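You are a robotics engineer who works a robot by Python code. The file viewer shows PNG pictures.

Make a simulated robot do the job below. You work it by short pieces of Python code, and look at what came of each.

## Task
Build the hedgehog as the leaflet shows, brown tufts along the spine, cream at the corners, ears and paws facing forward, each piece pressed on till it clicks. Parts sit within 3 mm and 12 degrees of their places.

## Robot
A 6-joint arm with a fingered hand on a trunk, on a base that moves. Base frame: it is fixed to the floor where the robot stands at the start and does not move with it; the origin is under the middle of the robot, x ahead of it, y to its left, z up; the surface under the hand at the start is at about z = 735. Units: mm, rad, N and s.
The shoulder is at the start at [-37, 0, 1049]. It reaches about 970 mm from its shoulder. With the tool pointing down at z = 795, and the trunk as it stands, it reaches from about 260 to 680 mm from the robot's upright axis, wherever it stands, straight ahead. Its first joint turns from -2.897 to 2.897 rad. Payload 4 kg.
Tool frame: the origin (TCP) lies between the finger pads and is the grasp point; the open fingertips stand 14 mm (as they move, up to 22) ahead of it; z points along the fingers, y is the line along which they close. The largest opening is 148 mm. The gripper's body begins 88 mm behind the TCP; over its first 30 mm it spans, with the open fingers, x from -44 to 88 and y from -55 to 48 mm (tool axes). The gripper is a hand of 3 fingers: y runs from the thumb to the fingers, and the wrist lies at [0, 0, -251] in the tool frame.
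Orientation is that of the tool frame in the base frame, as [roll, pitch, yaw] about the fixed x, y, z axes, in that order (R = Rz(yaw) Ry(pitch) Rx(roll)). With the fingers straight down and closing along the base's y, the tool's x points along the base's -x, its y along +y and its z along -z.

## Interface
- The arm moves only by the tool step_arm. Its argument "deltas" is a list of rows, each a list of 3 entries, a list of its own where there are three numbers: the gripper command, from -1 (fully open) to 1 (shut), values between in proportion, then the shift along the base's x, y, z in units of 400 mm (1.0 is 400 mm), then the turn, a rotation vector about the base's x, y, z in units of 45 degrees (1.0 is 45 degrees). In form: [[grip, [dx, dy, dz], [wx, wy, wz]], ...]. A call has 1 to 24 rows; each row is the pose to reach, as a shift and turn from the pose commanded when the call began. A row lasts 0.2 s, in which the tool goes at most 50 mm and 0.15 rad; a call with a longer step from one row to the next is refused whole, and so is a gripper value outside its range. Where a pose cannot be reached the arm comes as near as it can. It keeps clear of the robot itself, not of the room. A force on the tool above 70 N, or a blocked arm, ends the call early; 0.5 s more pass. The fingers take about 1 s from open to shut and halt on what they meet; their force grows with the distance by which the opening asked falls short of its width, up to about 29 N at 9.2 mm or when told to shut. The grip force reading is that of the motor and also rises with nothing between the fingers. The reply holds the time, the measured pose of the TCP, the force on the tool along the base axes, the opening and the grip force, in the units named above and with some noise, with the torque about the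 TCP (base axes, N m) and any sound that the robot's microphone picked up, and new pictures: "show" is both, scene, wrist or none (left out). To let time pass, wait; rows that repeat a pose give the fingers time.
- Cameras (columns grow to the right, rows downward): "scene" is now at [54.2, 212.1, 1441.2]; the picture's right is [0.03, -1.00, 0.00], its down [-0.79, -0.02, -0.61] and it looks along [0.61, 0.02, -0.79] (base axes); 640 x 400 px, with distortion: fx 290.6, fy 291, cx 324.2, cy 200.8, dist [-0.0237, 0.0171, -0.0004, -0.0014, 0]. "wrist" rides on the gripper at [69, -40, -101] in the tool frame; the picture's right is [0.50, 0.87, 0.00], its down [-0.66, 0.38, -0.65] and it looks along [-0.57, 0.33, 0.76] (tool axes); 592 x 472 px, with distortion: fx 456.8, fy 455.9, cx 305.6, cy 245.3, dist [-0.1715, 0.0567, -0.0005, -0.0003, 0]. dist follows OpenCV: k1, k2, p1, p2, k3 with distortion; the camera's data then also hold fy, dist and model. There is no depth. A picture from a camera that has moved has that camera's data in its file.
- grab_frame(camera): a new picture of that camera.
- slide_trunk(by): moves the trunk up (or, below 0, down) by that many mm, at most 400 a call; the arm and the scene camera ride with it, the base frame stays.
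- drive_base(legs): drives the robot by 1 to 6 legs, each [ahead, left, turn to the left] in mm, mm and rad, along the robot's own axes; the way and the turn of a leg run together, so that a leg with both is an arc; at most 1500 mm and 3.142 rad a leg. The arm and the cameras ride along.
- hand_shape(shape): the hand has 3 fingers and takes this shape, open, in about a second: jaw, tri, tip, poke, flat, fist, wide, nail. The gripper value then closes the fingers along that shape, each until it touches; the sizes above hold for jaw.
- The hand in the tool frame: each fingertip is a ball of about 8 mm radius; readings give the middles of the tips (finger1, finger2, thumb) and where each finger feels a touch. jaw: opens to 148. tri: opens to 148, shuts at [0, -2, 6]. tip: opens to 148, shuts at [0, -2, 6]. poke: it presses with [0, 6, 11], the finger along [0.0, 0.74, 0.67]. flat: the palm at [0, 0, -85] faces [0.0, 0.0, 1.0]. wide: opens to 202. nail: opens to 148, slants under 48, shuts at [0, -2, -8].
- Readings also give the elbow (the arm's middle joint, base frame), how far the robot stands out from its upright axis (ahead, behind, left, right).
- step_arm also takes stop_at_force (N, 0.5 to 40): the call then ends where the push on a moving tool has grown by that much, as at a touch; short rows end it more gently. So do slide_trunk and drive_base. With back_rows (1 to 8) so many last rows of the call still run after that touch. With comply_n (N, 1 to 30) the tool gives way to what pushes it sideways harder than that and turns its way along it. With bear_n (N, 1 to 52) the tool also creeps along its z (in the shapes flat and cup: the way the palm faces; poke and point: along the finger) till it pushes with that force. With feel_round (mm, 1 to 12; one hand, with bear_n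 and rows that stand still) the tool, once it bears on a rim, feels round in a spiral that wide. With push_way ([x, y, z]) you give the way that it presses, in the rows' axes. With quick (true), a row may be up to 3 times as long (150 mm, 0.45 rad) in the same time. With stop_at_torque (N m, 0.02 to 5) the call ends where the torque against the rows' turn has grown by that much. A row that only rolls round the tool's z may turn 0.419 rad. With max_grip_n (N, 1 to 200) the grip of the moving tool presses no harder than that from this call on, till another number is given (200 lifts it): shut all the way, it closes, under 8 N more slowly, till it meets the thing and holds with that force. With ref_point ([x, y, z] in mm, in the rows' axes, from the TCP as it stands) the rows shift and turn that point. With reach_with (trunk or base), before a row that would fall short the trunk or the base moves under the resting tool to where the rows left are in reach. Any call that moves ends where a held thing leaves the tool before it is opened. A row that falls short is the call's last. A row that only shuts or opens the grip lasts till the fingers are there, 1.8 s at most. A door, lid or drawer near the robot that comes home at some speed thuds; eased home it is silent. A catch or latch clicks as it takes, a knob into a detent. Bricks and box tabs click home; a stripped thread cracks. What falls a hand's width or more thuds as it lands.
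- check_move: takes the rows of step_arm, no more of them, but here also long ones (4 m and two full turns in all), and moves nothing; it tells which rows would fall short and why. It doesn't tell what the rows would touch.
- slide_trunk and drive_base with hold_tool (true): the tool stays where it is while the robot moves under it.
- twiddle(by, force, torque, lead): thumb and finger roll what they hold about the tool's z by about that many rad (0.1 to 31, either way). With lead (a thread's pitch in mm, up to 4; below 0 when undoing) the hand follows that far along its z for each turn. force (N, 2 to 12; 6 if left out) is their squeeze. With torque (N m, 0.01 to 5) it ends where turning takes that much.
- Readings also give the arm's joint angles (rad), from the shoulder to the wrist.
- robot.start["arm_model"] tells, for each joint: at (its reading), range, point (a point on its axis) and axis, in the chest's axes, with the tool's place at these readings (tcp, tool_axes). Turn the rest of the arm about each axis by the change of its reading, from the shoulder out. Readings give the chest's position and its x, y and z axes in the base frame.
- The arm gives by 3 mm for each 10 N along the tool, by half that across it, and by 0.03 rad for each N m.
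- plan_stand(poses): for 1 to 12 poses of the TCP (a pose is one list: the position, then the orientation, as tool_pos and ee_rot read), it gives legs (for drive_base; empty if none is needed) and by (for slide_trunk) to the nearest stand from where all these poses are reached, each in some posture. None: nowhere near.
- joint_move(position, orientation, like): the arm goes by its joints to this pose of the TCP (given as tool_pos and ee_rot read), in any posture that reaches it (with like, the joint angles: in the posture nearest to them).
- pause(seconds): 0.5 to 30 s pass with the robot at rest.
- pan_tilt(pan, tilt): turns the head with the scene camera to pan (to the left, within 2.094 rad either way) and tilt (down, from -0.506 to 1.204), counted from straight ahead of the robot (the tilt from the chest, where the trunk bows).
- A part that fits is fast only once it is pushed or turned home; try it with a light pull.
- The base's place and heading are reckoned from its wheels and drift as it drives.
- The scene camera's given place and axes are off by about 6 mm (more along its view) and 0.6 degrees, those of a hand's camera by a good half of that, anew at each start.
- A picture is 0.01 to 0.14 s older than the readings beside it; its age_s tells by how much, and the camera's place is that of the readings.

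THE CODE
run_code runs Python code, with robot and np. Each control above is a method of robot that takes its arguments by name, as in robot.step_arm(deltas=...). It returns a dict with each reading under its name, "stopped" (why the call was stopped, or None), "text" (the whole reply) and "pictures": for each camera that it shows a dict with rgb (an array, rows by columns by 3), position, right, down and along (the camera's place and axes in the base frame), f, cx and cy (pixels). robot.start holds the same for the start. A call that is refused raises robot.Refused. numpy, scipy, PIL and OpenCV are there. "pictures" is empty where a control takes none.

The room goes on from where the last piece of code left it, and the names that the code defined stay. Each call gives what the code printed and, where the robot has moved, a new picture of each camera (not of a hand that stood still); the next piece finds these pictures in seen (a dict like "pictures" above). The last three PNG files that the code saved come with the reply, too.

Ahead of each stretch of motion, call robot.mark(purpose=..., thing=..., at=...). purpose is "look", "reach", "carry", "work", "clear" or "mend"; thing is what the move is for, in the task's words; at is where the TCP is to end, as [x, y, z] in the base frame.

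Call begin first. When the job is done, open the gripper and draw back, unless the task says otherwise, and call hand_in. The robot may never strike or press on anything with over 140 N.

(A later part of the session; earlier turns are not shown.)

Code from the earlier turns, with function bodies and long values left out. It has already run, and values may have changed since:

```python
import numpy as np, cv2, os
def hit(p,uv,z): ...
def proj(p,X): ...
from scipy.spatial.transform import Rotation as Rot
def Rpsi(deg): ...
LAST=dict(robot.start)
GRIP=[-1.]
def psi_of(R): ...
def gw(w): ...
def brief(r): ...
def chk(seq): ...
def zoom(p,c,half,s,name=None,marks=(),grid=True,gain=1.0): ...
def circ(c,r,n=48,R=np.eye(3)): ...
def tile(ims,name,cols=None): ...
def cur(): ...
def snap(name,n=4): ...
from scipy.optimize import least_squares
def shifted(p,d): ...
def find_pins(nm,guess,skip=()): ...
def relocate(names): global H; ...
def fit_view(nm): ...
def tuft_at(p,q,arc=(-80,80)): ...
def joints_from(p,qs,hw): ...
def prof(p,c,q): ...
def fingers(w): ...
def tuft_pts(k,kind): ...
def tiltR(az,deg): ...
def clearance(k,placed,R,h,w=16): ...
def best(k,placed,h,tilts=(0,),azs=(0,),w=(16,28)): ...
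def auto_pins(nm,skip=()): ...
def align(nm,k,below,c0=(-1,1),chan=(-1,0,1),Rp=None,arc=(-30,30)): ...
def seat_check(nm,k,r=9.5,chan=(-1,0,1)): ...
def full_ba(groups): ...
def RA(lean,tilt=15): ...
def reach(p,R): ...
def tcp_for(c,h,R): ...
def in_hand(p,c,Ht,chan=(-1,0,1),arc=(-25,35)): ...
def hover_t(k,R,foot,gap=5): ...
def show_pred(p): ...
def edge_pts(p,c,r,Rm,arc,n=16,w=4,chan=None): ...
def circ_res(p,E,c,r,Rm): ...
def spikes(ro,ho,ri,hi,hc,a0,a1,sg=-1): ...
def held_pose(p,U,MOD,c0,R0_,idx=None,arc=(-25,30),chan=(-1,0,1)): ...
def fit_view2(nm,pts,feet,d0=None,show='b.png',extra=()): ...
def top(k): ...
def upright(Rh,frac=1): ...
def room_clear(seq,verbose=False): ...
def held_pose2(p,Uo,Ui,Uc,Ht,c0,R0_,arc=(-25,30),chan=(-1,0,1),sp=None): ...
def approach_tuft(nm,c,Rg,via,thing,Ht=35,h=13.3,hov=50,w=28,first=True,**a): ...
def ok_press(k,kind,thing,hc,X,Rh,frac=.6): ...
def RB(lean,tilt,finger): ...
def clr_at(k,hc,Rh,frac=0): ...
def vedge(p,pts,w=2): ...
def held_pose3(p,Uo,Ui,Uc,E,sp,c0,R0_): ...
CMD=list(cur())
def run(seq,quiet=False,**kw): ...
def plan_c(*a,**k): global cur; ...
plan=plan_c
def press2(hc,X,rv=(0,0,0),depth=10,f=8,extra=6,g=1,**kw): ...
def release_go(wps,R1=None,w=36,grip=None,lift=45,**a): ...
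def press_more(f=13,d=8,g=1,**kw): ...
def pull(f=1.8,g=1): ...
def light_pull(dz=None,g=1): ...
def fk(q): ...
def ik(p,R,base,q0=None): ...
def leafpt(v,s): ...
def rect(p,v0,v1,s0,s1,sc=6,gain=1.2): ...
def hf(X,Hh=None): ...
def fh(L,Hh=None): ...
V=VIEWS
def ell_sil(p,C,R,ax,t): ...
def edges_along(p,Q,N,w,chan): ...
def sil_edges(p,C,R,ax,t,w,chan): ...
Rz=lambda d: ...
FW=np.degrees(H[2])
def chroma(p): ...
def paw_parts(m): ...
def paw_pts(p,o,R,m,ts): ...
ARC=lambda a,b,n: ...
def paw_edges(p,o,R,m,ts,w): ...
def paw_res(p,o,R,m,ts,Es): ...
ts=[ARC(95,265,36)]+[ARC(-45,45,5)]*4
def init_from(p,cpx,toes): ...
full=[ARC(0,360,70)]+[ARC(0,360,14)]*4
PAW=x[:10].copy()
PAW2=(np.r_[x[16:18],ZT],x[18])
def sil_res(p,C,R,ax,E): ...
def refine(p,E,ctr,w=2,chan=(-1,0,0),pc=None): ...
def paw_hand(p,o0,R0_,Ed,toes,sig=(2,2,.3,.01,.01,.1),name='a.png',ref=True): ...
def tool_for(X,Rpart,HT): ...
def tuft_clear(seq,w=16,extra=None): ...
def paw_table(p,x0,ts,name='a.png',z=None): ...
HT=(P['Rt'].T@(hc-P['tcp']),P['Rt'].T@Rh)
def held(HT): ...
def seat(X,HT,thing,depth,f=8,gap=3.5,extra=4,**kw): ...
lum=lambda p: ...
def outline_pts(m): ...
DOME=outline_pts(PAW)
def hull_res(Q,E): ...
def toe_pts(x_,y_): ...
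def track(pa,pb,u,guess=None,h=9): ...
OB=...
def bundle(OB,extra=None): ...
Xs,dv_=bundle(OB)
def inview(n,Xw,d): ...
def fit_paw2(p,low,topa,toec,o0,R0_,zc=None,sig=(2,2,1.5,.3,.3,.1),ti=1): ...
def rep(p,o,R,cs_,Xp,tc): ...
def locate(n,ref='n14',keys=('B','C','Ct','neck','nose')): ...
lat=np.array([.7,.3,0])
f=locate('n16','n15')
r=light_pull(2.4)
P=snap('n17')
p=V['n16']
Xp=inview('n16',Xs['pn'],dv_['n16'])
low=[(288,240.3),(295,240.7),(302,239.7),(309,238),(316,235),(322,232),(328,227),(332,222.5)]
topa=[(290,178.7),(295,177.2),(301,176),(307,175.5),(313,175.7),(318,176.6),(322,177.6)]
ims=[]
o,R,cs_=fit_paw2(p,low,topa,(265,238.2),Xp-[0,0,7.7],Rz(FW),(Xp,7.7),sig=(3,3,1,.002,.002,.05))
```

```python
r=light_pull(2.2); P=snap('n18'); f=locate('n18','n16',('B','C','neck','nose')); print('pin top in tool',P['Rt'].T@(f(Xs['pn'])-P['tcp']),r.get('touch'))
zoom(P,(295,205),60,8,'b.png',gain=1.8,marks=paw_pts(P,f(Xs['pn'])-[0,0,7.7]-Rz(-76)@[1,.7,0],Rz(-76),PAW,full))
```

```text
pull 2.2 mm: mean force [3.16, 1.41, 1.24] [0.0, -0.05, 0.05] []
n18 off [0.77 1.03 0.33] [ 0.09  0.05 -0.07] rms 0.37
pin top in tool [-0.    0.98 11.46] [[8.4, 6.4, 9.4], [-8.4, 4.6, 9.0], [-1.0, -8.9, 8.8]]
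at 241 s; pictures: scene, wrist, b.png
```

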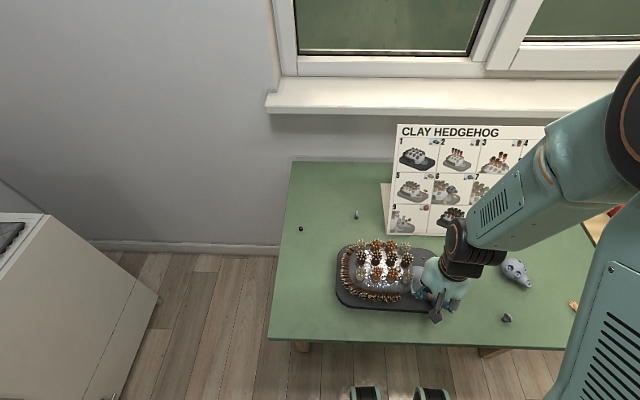

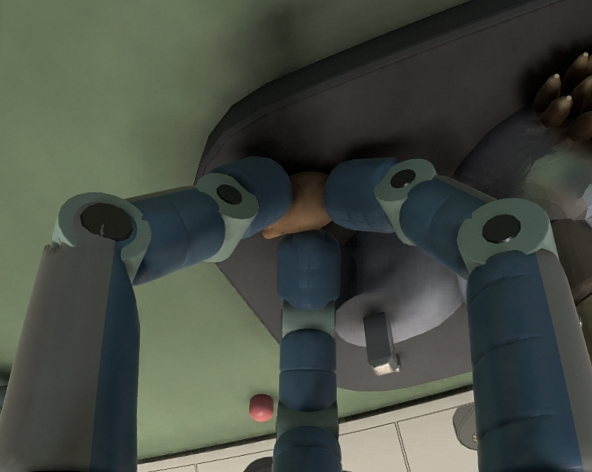

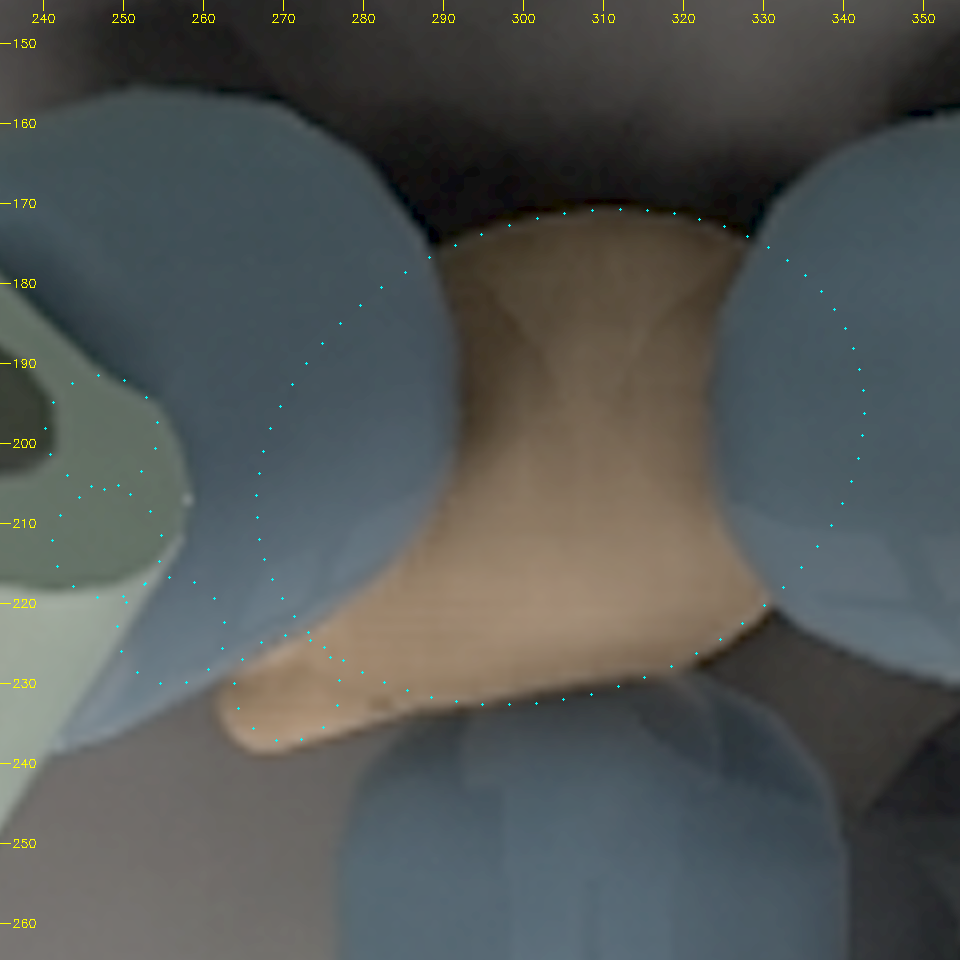

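```python
pw2=PAW2[0]+[-1,2,0]; yaw2=PAW2[1]
Rg=Rpsi(yaw2+180-8-270); g=tcp_for(pw2,9,Rg); p0,Ra=CMD[0].copy(),CMD[1].copy(); aw=Rz(FW-20)[:,0]
g0=GRIP[0]; GRIP[0]=gw(27)
seq=[(gw(27),p0+aw*.5,Ra)]+plan([p0+aw*3+[0,0,48],np.r_[g[:2]+[-8,40],826],g+[0,0,40]],Rg,gw(36),v=45,round_=30,rot_span=(.25,.9),grip_span=(.3,.8)); GRIP[0]=g0
tc=tuft_clear(seq,27); print(tc,np.array([s[1] for s in seq]).round().tolist()); t=chk(seq); print(ik(g,Rg,LAST['robot x, y, heading']))
assert min(tc)>=2 and 'fall short' not in t
robot.mark(purpose='reach',thing='paw',at=list(g)); r=run(seq)
P=snap('o1'); zoom(P,proj(P,pw2+[0,0,7])[0],60,8,'a.png',gain=1.3,marks=paw_pts(P,pw2,Rz(yaw2),PAW,full))
```

```text
[7, 7, 8, 40, 77, 116, 156, 196, 237, 279, 309, 321, 327] [[342.0, 283.0, 775.0], [342.0, 283.0, 784.0], [342.0, 280.0, 808.0], [348.0, 247.0, 824.0], [356.0, 207.0, 824.0], [364.0, 166.0, 824.0], [371.0, 126.0, 825.0], [379.0, 86.0, 825.0], [387.0, 46.0, 825.0], [394.0, 6.0, 826.0], [402.0, -31.0, 813.0], [405.0, -50.0, 797.0], [407.0, -56.0, 792.0]]
13 rows; every row is in reach
(array([ 0.86,  0.65,  0.  ,  1.9 ,  0.29,  0.49, -1.24]), 0.0)
245.5 | [405.8, -55.9, 792.3] | wrist_for [-0.1, 0.0, -0.5] | moment [0.02, 0.02, -0.02] | gripper_w 36.1 | finger_fo 0.0 | fingertip [[21.9, 13.2, 5.7], [-22.3, 13.2, 5.8], [-0.3, -26.2, 6.3]] | joint ang [0.864, 0.562, 0.0, 1.906, 0.25, 0.571, -1.194] | psi -69.2 z [-0.    -0.001 -1.   ]
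   >> None ["joints allow a turn about the tool's z of: [4.189, -1.745]", 'stops so far: 1']
   e [-0.82  0.13  0.1 ]
at 246 s; pictures: scene, wrist, a.png
```

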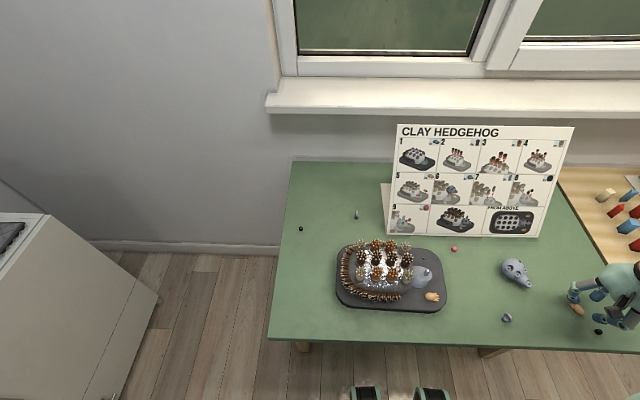

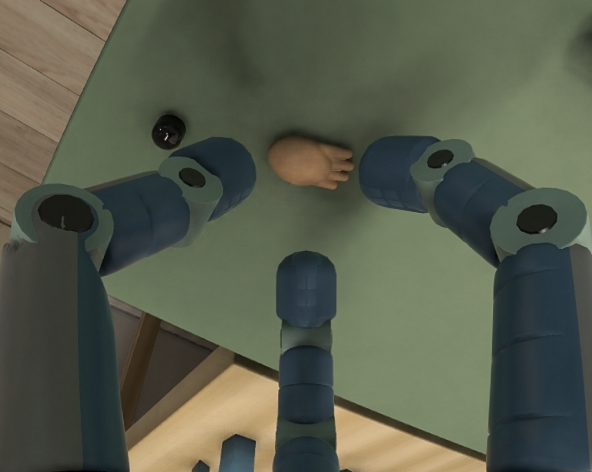

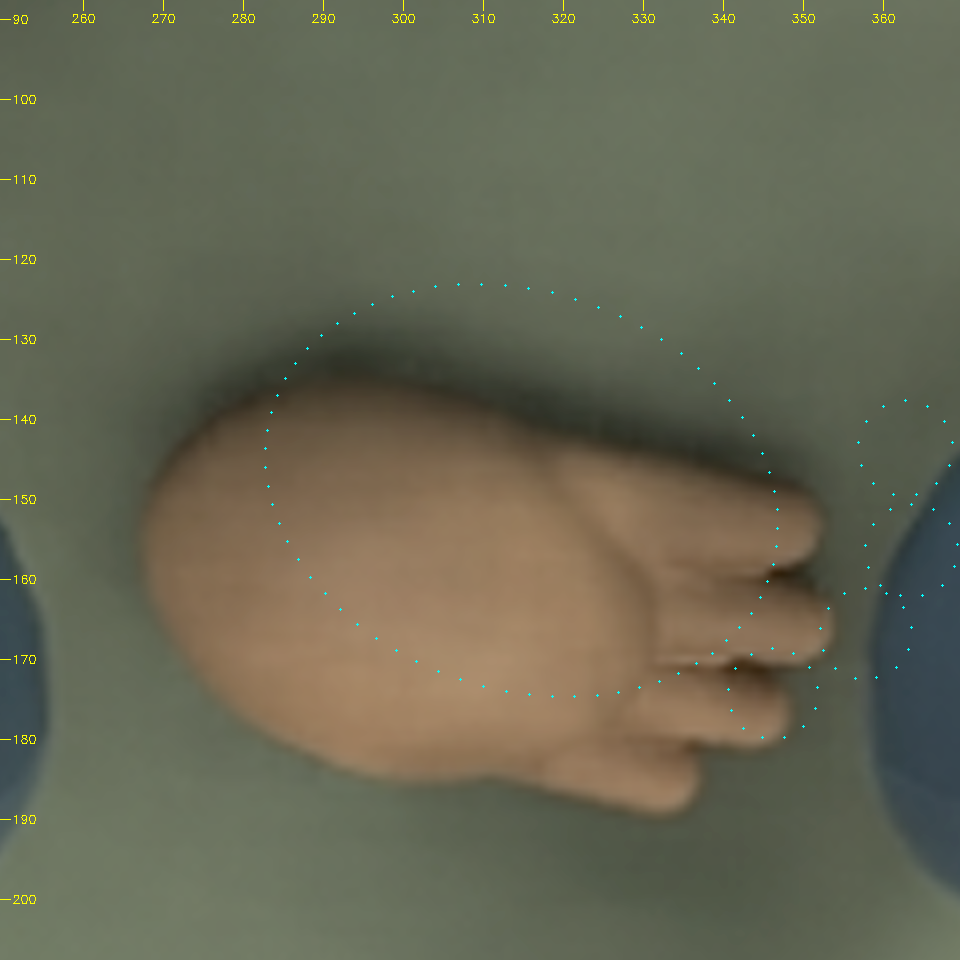

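```python
x0=init_from(P,(299.5,159.5),[(347,153.5),(348.3,165.5),(343,176),(331.8,184.5)])
pw2,yaw2=paw_table(P,x0,ts,name='b.png')
Rg=Rpsi(yaw2+180-8-270); g=pw2+Rz(yaw2)@[2.2,0,14]; e=np.array(LAST['tool_pos'])-CMD[0]; e[2]=0
robot.mark(purpose='reach',thing='paw',at=list(g))
r=run(plan([g-e+[0,0,22],g-e+[0,0,5]],Rg,gw(29),v=22,round_=12,rot_span=(0,.6),grip_span=(0,.6)))
d=g-np.array(r['tool_pos']); d[2]=0; print(d)
r=run([(GRIP[0],CMD[0]+d-[0,0,z],Rg) for z in(2.5,4.5,6,7.5)],stop_at_force=2)
P=snap('o2'); print(np.array(r['tool_pos'])-g)
zoom(P,(305,215),70,7,'a.png',gain=1.5,marks=paw_pts(P,pw2,Rz(yaw2),PAW,full))
```

```text
[[18.8, 7.5], [21.6, 2.8], [21.9, -2.4], [19.5, -7.9]]
paw [406.6  -63.71  30.11] rms 0.67
246.4 | [409.9, -63.0, 756.7] | wrist_for [-0.4, -0.5, -0.2] | moment [0.0, 0.0, 0.01] | gripper_w 29.9 | finger_fo 0.2 | fingertip [[17.0, 9.2, 5.4], [-17.7, 11.1, 5.1], [0.8, -21.5, 5.4]] | joint ang [0.86, 0.651, 0.0, 1.869, 0.271, 0.52, -1.239] | psi -67.9 z [ 0.001 -0.003 -1.   ]
   >> None ["joints allow a turn about the tool's z of: [4.189, -1.745]", 'stops so far: 1']
   e [ 0.58 -0.26  0.5 ]
[-1.4   0.39  0.  ]
248.0 | [406.7, -63.4, 750.8] | wrist_for [-0.1, -0.1, 0.4] | moment [-0.06, 0.02, -0.01] | gripper_w 29.3 | finger_fo 0.1 | fingertip [[19.3, 11.8, 5.1], [-19.1, 11.0, 5.8], [-0.2, -22.6, 5.4]] | joint ang [0.86, 0.663, 0.0, 1.874, 0.278, 0.503, -1.248] | psi -67.9 z [ 0.001 -0.003 -1.   ]
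   >> stopped in row 4: the force on the tool changed by as much as was asked; the commanded pose now lies on the row's line, as far along as the tool got ['touch: [-, -, [2.0, -23.4, 15.0]]', "joints allow a turn about the tool's z of: [4.189, -1.745]", 'stops so far: 1', "stopped in row 4: the force on the tool changed by as much as was asked; the commanded pose now lies on the row's line, as far along as the tool got"]
   e [-1.22 -1.05  0.  ]
[-1.8  -0.79 -0.4 ]
at 248 s; pictures: scene, wrist, b.png, a.png
```

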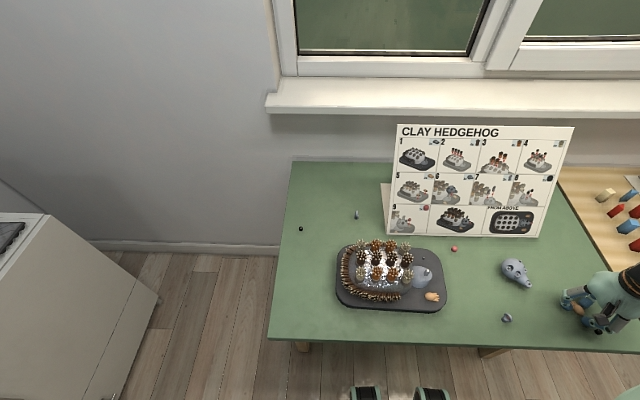

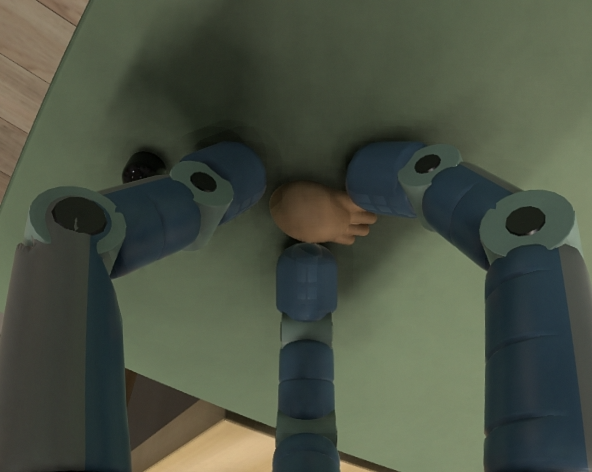

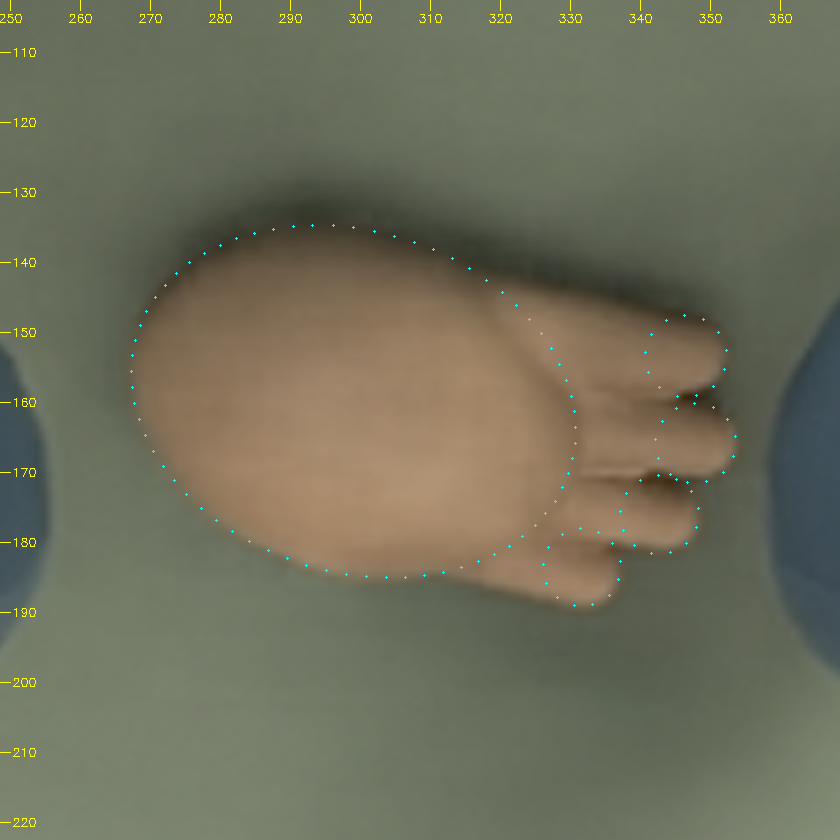

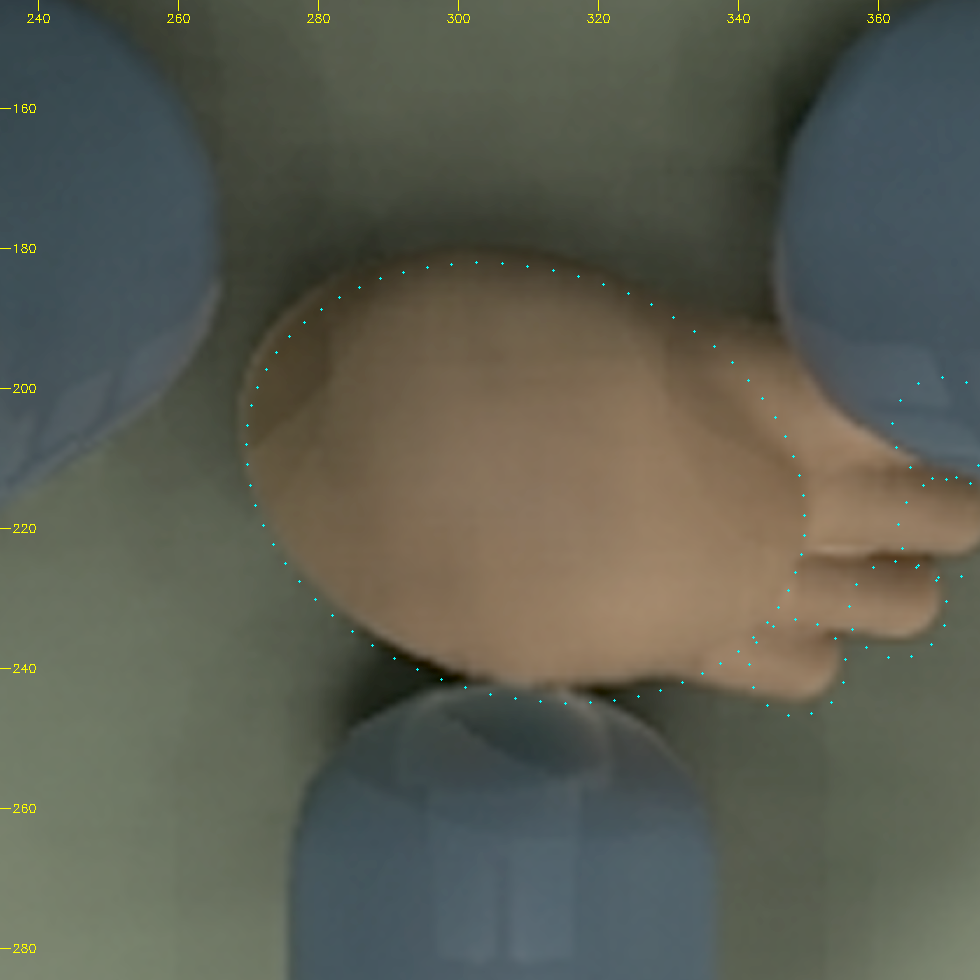

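```python
ZT=736.2
pw2,yaw2=paw_table(P,[pw2[0],pw2[1],yaw2],[ARC(110,230,30)]+[ARC(-45,45,2)]*2+[ARC(-45,45,5)]*2,name='b.png'); print(P['Rt'].T@(pw2+Rz(yaw2)@[2.1,0,0]-P['tcp']))
r=run([(1,CMD[0]+[.5,.3,-.6],CMD[1])]*2,max_grip_n=6)
P=snap('o3'); zoom(P,(305,210),60,8,'a.png',gain=1.8,marks=paw_pts(P,pw2,Rz(yaw2),PAW,full))
```

```text
paw [406.29 -63.76  30.09] rms 1.97
[ 0.57  1.15 13.91]
248.9 | [407.6, -61.9, 750.6] | wrist_for [0.9, -0.1, 2.4] | moment [-0.02, -0.06, -0.01] | gripper_w 18.3 | finger_fo 6.5 | fingertip [[14.0, 7.5, 5.3], [-14.7, 8.3, 5.7], [0.8, -15.7, 4.3]] | joint ang [0.859, 0.661, 0.0, 1.878, 0.279, 0.499, -1.25] | psi -67.9 z [ 0.002 -0.004 -1.   ]
   >> None ['touch: [[7.6, 7.2, 6.3], [-9.8, 7.1, 8.8], [-0.2, -10.0, 5.6]]', "joints allow a turn about the tool's z of: [4.189, -1.745]", 'stops so far: 1']
   e [-0.82  0.15  0.4 ]
at 249 s; pictures: scene, wrist, b.png, a.png
```

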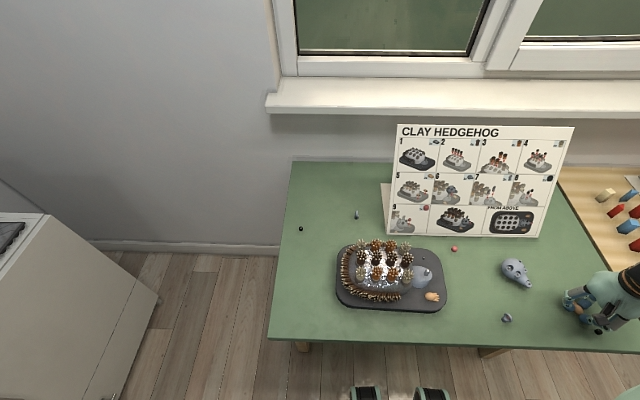

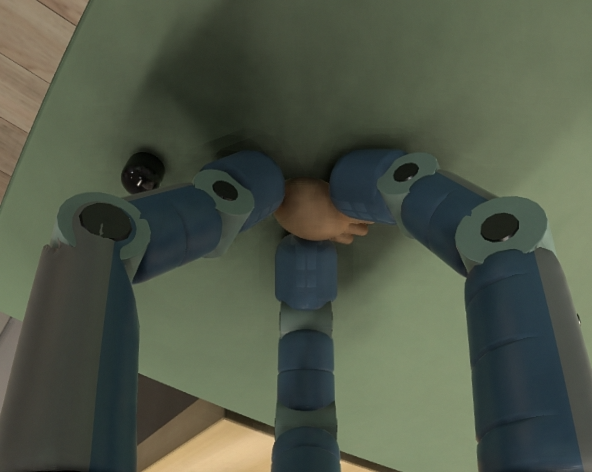

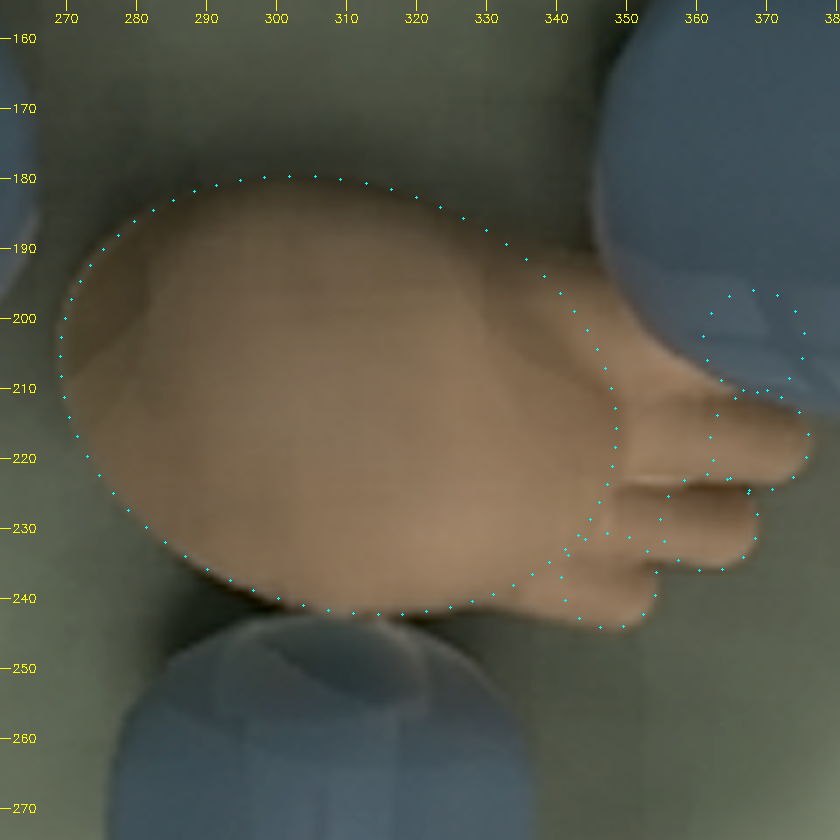

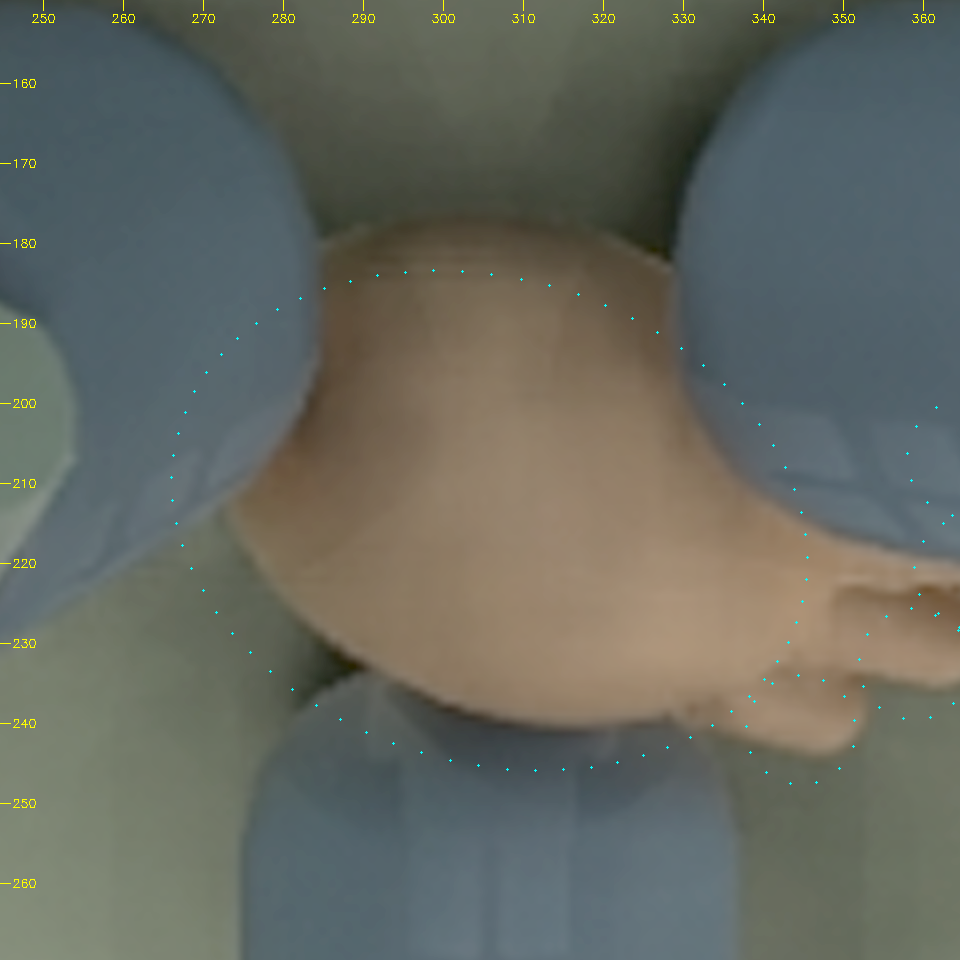

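```python
def fit_paw3(p,pts,toes,o0,R0_,zc=None,sig=(2,2,.05,.005,.005,.1),name='b.png'):
    pts=refine(p,pts,proj(p,o0+R0_@[2,0,6])[0],pc=lum(p)); tcs=[np.array(paw_parts(PAW)[i][0]) for i,u in toes]
    def pose(y): R=Rot.from_rotvec(y[3:]).as_matrix()@R0_; return o0+y[:3]+R0_@[2,0,6]-R@[2,0,6],R
    def res(y):
        o,R=pose(y); Q=proj(p,o+DOME@R.T)
        return np.r_[(hull_res(Q,pts)+.4)/.4,((proj(p,o+np.array(tcs)@R.T)-[u for i,u in toes])/.5).ravel(),y/np.array(sig)]
    s=least_squares(res,np.zeros(6),x_scale=[1,1,1,.1,.1,.1]); o,R=pose(s.x)
    print('cost %.1f'%s.cost,'origin in tool',p['Rt'].T@(o-p['tcp']),'axis',R[:,2],'yaw %.1f'%np.degrees(np.arctan2(R[1,0],R[0,0])),'touch in paw',[(R.T@(p['tcp']+p['Rt']@t-o)).round(1).tolist() for t in np.array(LAST['touch'])])
    zoom(p,(312,205),62,7,name,gain=1.8,marks=paw_pts(p,o,R,PAW,full)); return o,R
pts=[(288,178.5),(294,177),(301,176.3),(308,176.6),(315,178),(321,179.8),(326,182),(275,215.5),(279,222),(284,227.5),(295,235),(302,238.3),(309,240),(316,240.6),(323,240)]
hc,Rh=fit_paw3(P,pts,[(4,(346.3,237.2)),(3,(360.5,229))],P['tcp']+P['Rt']@[.5,-1,14.5],Rz(yaw2))
HT=(P['Rt'].T@(hc+Rh@[1,-.5,0]-P['tcp']),P['Rt'].T@Rh)
PF=fh((116.4,49.7,764.2)); tg,Rp=tool_for(PF+[0,0,14],Rz(FW),HT); print(tg,psi_of(Rp),ik(tg,Rp,LAST['robot x, y, heading']))
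seq=plan([CMD[0]+[0,5,80],np.r_[tg[:2]+14*Rz(FW+20)[:2,0],835],tg],Rp,None,v=45,round_=38,rot_span=(.08,.88))
cl=room_clear(seq); tc=tuft_clear(seq,18); print(tc); t=chk(seq)
assert cl>20 and min(tc)>=4 and 'fall short' not in t
robot.mark(purpose='carry',thing='paw',at=list(tg)); r=run(seq)
P=snap('o4'); o=P['tcp']+P['Rt']@HT[0]; R=P['Rt']@HT[1]
zoom(P,(310,195),70,7,'a.png',gain=1.8,marks=paw_pts(P,o-R@[1,-.5,0],R,PAW,full)+[proj(P,circ(PF,1,10))])
```

```text
cost 35.2 origin in tool [ 0.93 -0.94 14.49] axis [-0.  0.  1.] yaw 27.1 touch in paw [[8.7, 6.0, 8.2], [7.1, -11.4, 5.7], [-9.1, -0.3, 8.9]]
[439.96 301.81 792.69] -174.50692187876717 (array([0.06, 0.42, 0.  , 2.09, 0.03, 0.46, 1.62]), 0.0)
{'fingers-leaf': 75, 'cam-leaf': 59}
[330, 329, 325, 317, 296, 270, 244, 219, 197, 177, 160, 146, 135, 113, 90, 68, 47, 29, 10, 6, 5]
21 rows; every row is in reach
253.4 | [437.9, 301.9, 791.0] | wrist_for [0.3, -0.7, 0.0] | moment [0.04, 0.03, -0.01] | gripper_w 16.6 | finger_fo 6.0 | fingertip [[14.0, 7.5, 5.3], [-13.7, 8.1, 6.3], [-0.2, -13.6, 5.2]] | joint ang [0.054, 0.424, 0.0, 2.082, 0.026, 0.459, 1.627] | psi -174.2 z [-0.004  0.    -1.   ]
   >> None ['touch: [[7.5, 6.2, 6.4], [-8.9, 5.9, 5.8], [-0.1, -8.9, 4.8]]', "joints allow a turn about the tool's z of: [1.396, -4.538]", 'stops so far: 1']
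   e [-2.06  0.09 -1.69]
at 253 s; pictures: scene, wrist, b.png, a.png
```

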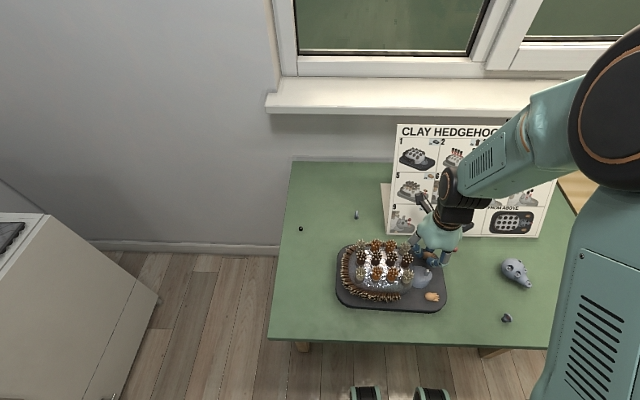

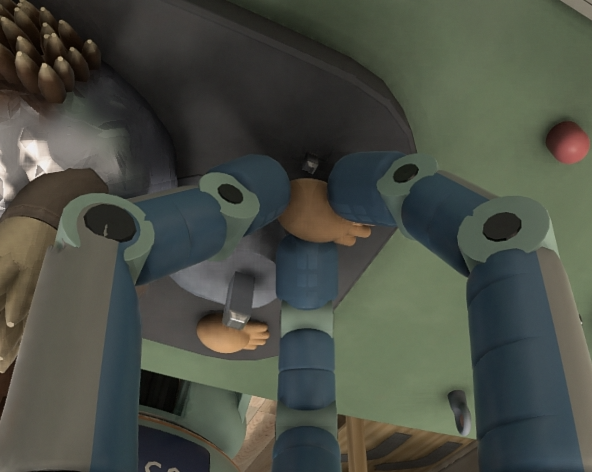

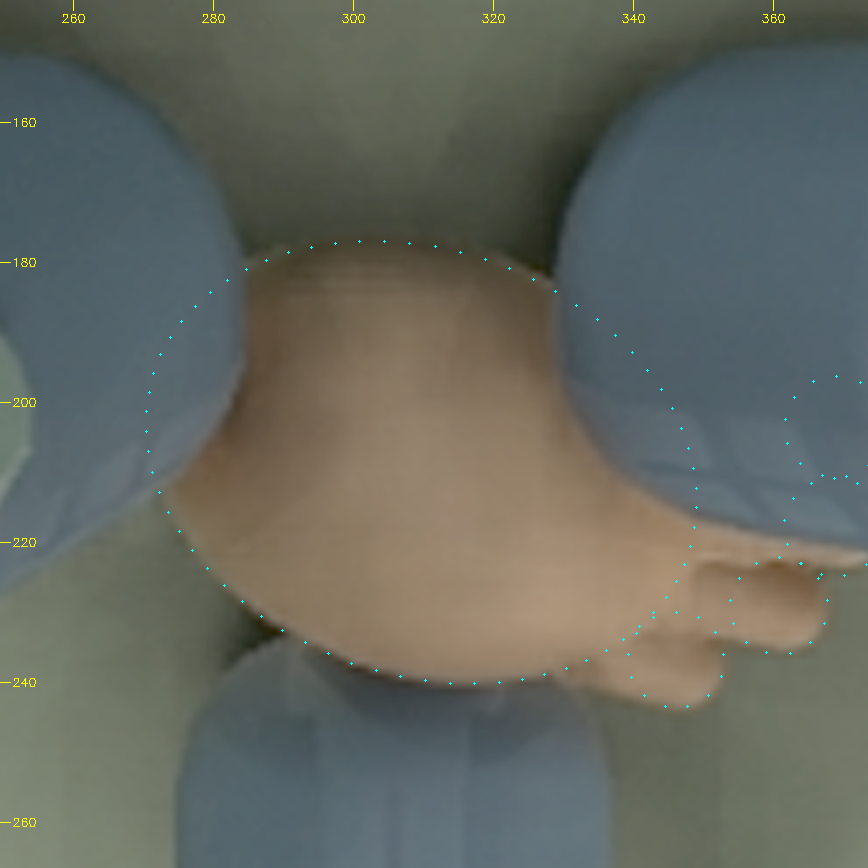

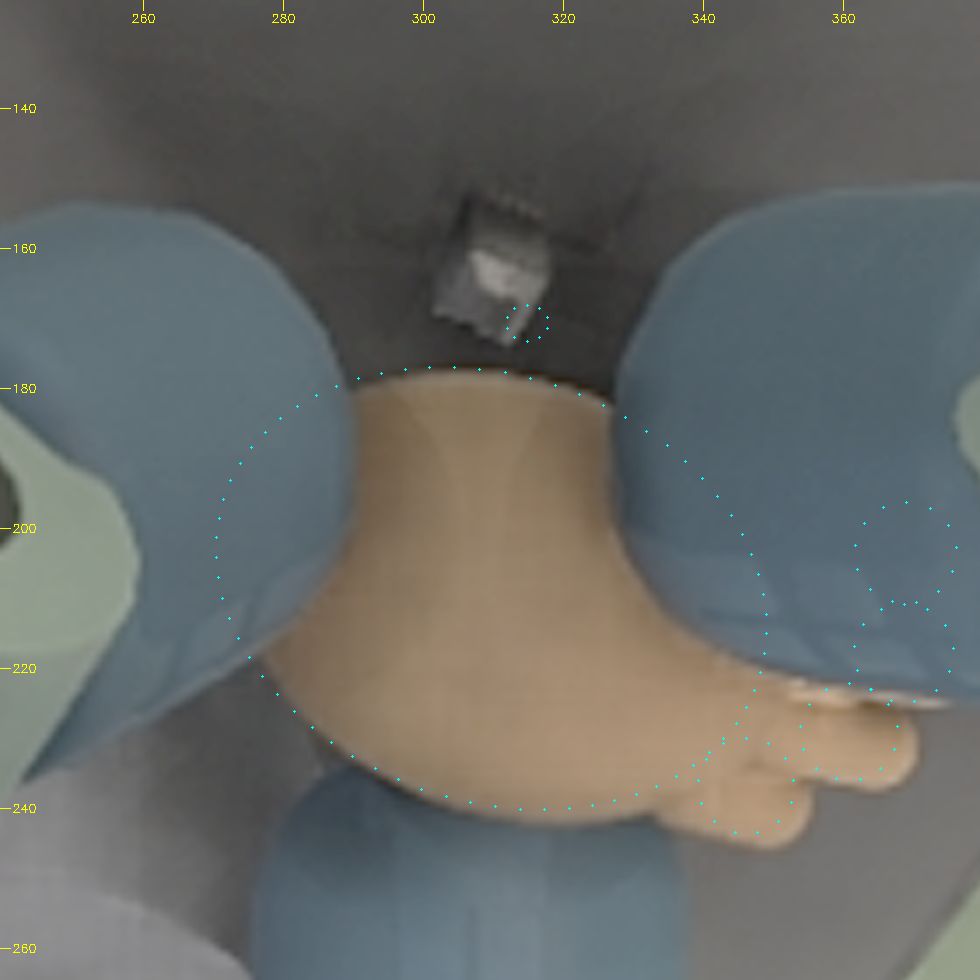

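```python
pts=[(293,179),(299,177.6),(305,177.3),(312,177.8),(318,179.3),(324,181.7),(279,221),(283,226.5),(288,231.5),(296,237),(303,240),(310,242),(317,242.8),(324,242.4),(330,241.3)]
hc,Rh=fit_paw3(P,pts,[(4,(349,239.2)),(3,(363.8,231))],P['tcp']+P['Rt']@[.9,-.5,13.7],P['Rt']@HT[1],sig=(2,2,.3,.03,.03,.1))
mir=lambda X_:fh(hf(X_)*[1,-1,1]+[0,-.3,0])
Lm={'neck':Xs['neck'],'pf':PF,'B2':mir(Xs['B']),'C2':mir(Xs['C']),'Bt2':mir(Xs['Bt']),'Ct2':mir(Xs['Ct'])}
tile([zoom(P,proj(P,PF)[0]-[4,6],18,12,gain=1.8),zoom(P,proj(P,Xs['neck'])[0],18,12,gain=1.5,marks=[proj(P,Xs['neck'])]),zoom(P,(385,100),54,4,gain=2,marks=[proj(P,Lm[k]) for k in('B2','C2','Bt2','Ct2')])],'a.png')
```

```text
cost 12.9 origin in tool [ 1.77 -0.6  12.9 ] axis [0.02 0.02 1.  ] yaw -79.1 touch in paw [[7.4, 5.0, 6.4], [5.7, -11.4, 6.7], [-8.3, -1.3, 8.3]]
at 253 s; pictures: b.png, a.png
```

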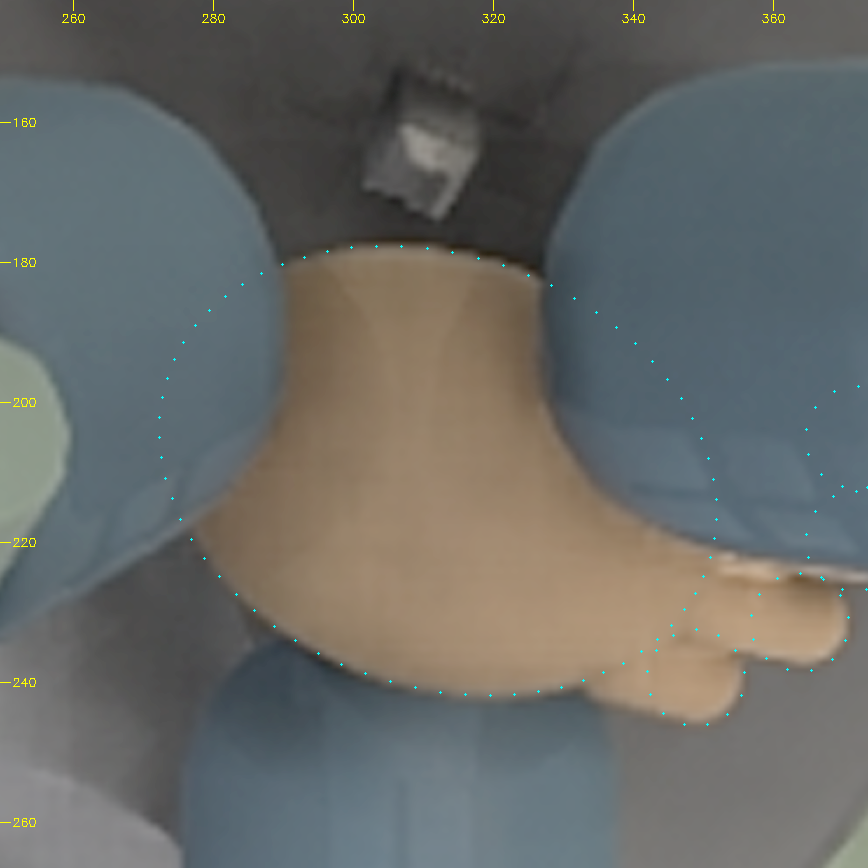

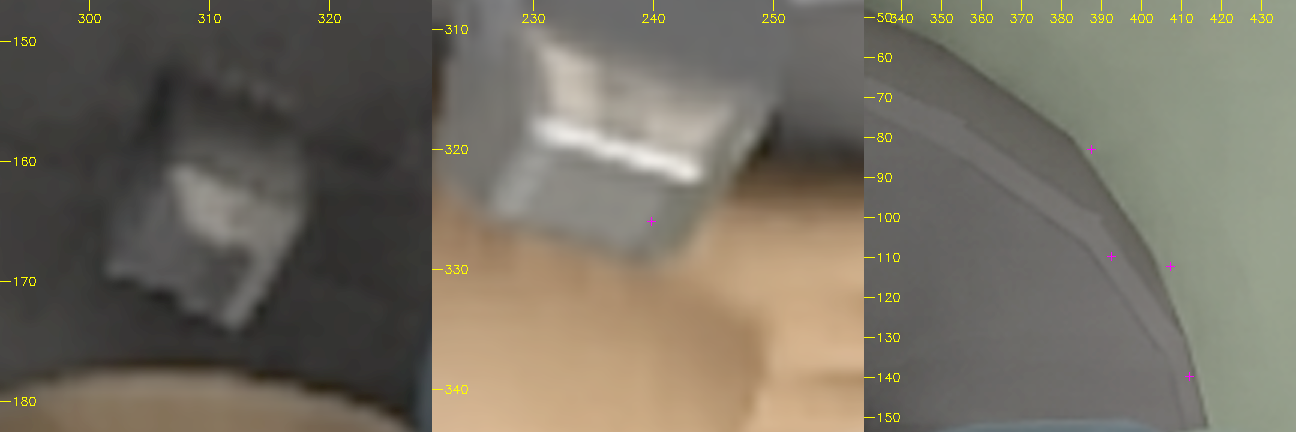

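```python
Xs.update(Lm)
def locate_obs(n,obs):
    p=V[n]; Pk=np.array([Xs[k] for k in obs]); U=np.array(list(obs.values()))
    for k,u in obs.items(): OB.setdefault(k,{})[n]=np.array(u,float)
    o=least_squares(lambda d:np.r_[d[:2]/2,d[2]/1,d[3:]/.003,((proj(shifted(p,d),Pk)-U)/.5).ravel()],np.zeros(6),x_scale=[1,1,1,.01,.01,.01],loss='soft_l1')
    print(n,'off',o.x[:3],np.degrees(o.x[3:]),'res',(proj(shifted(p,o.x),Pk)-U).round(1).tolist()); dv_[n]=o.x; return lambda Xw:inview(n,Xw,o.x)
f=locate_obs('o4',{'pf':(309.3,169.2),'neck':(235,323.7),'C2':(383,80),'Ct2':(388,107)})
q=shifted(P,dv_['o4'])
for k in('pf','neck','C2','Ct2'): Xs[k]=hit(q,OB[k]['o4'],Xs[k][2])
X=f(Xs['pf']); HT=(np.array([.2,.8,13.7]),P['Rt'].T@Rh); hc,_=held(HT); d=X+[0,0,3]-hc; print(d)
robot.mark(purpose='carry',thing='paw',at=list(cur()[0]+d))
r=run([(1,CMD[0]+d*[a,a,b],CMD[1]) for a,b in((.6,.3),(1,.75),(1,1))])
P=snap('o5'); f=locate('o5','o4',('neck','C2','Ct2')); X=f(Xs['pf']); print('pin in tool',P['Rt'].T@(X-P['tcp']),'left',X-held(HT)[0])
zoom(P,(310,195),60,7,'a.png',gain=1.8,marks=paw_pts(P,P['tcp']+P['Rt']@[1.77,-.6,12.9],P['Rt']@HT[1],PAW,full)+[proj(P,X+Rz(FW)@[a,b,-7.7]) for a,b in((1.85,1.85),(-1.85,1.85))])
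```

```text
o4 off [ 0.34 -1.78  0.16] [-0.02  0.07 -0.01] res [[0.6, -0.8], [-0.1, 0.3], [-0.0, 0.4], [-0.3, -0.1]]
[  2.87   1.48 -10.55]
254.4 | [442.5, 302.0, 780.6] | wrist_for [0.9, 0.1, -0.2] | moment [-0.01, -0.01, 0.04] | gripper_w 16.6 | finger_fo 6.1 | fingertip [[14.0, 7.5, 5.3], [-13.7, 8.1, 6.3], [-0.2, -13.6, 5.2]] | joint ang [0.054, 0.454, 0.0, 2.07, 0.028, 0.442, 1.625] | psi -174.2 z [-0.004  0.    -1.   ]
   >> None ['touch: [[8.6, 6.1, 5.6], [-9.3, 5.8, 5.4], [-0.2, -9.6, 4.5]]', "joints allow a turn about the tool's z of: [1.396, -4.538]", 'stops so far: 1']
   e [-0.33 -1.29 -1.53]
o5 off [-0.33  0.53  0.41] [-0.02  0.07  0.09] rms 3.38
pin in tool [-0.38  0.48 16.46] left [-0.62  0.26 -2.76]
at 254 s; pictures: scene, wrist, a.png
```

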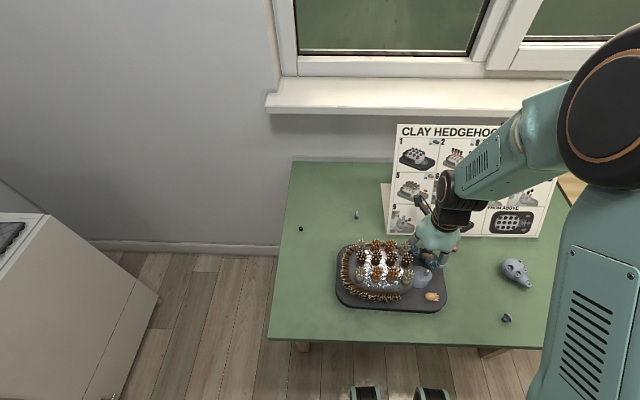

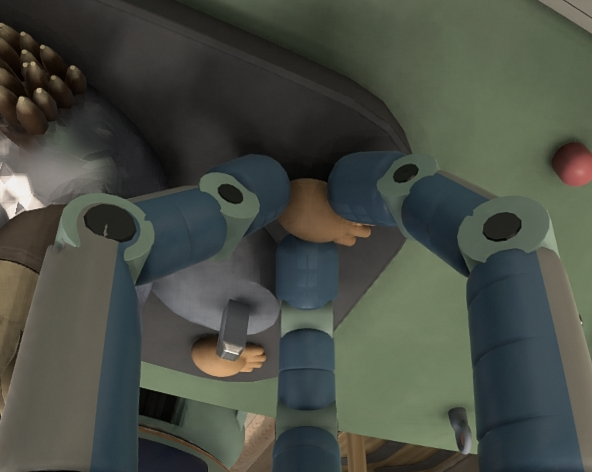

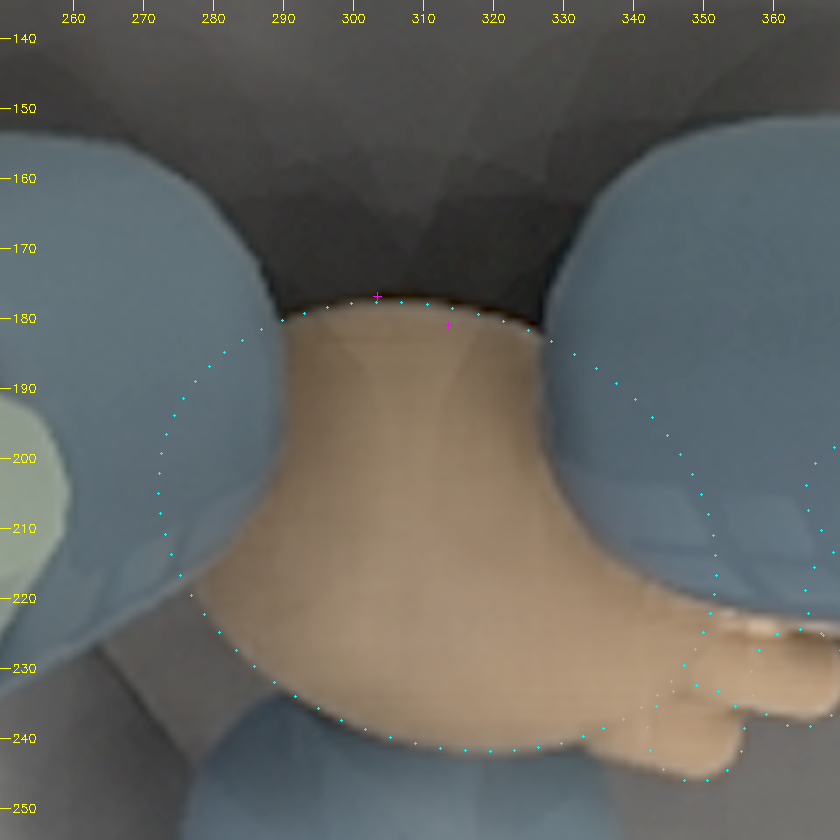

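```python
for k in('neck','C2','Ct2'): print(k,OB[k]['o5'].round(1),proj(shifted(P,dv_['o5']),Xs[k])[0].round(1))
f=locate('o5','o4',('neck','C2')); X=f(Xs['pf']); hc,_=held(HT); print('left',X-hc)
assert np.linalg.norm((X-hc)[:2])<1.3
robot.mark(purpose='work',thing='paw',at=list(cur()[0]-[0,0,11]))
d=(X-hc)*[.6,.6,0]
r=run([(1,CMD[0]+d-[0,0,z],CMD[1]) for z in(1.5,3.5,5.5,7.5,9.5,11.5,13.5,15)],stop_at_force=8)
P=snap('o6'); zoom(P,(310,205),60,7,'a.png',gain=1.8)
```

```text
neck [229.  355.1] [229.1 355.3]
C2 [382.7 100.8] [383.4 101.3]
Ct2 [393.2 135.9] [388.5 132.1]
o5 off [-0.36  0.34  0.49] [-0.02 -0.   -0.02] rms 0.20
left [-0.61  0.46 -2.83]
256.4 | [441.4, 303.3, 771.6] | wrist_for [0.6, -0.4, 2.3] | moment [-0.02, 0.01, 0.02] | gripper_w 16.6 | finger_fo 6.1 | fingertip [[14.0, 7.5, 5.3], [-12.7, 8.0, 6.6], [0.0, -15.8, 5.2]] | joint ang [0.052, 0.475, 0.0, 2.068, 0.028, 0.422, 1.627] | psi -174.3 z [-0.004  0.    -1.   ]
   >> stopped in row 7: the force on the tool changed by as much as was asked; the commanded pose now lies on the row's line, as far along as the tool got ['touch: [[9.1, 5.4, 5.7], [-9.1, 5.7, 8.9], [-0.4, -9.3, 6.1]]', "joints allow a turn about the tool's z of: [1.396, -4.538]", 'heard: snap', 'stops so far: 1', "stopped in row 7: the force on the tool changed by as much as was asked; the commanded pose now lies on the row's line, as far along as the tool got"]
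   e [-1.06 -0.26  0.  ]
at 256 s; pictures: scene, wrist, a.png
```

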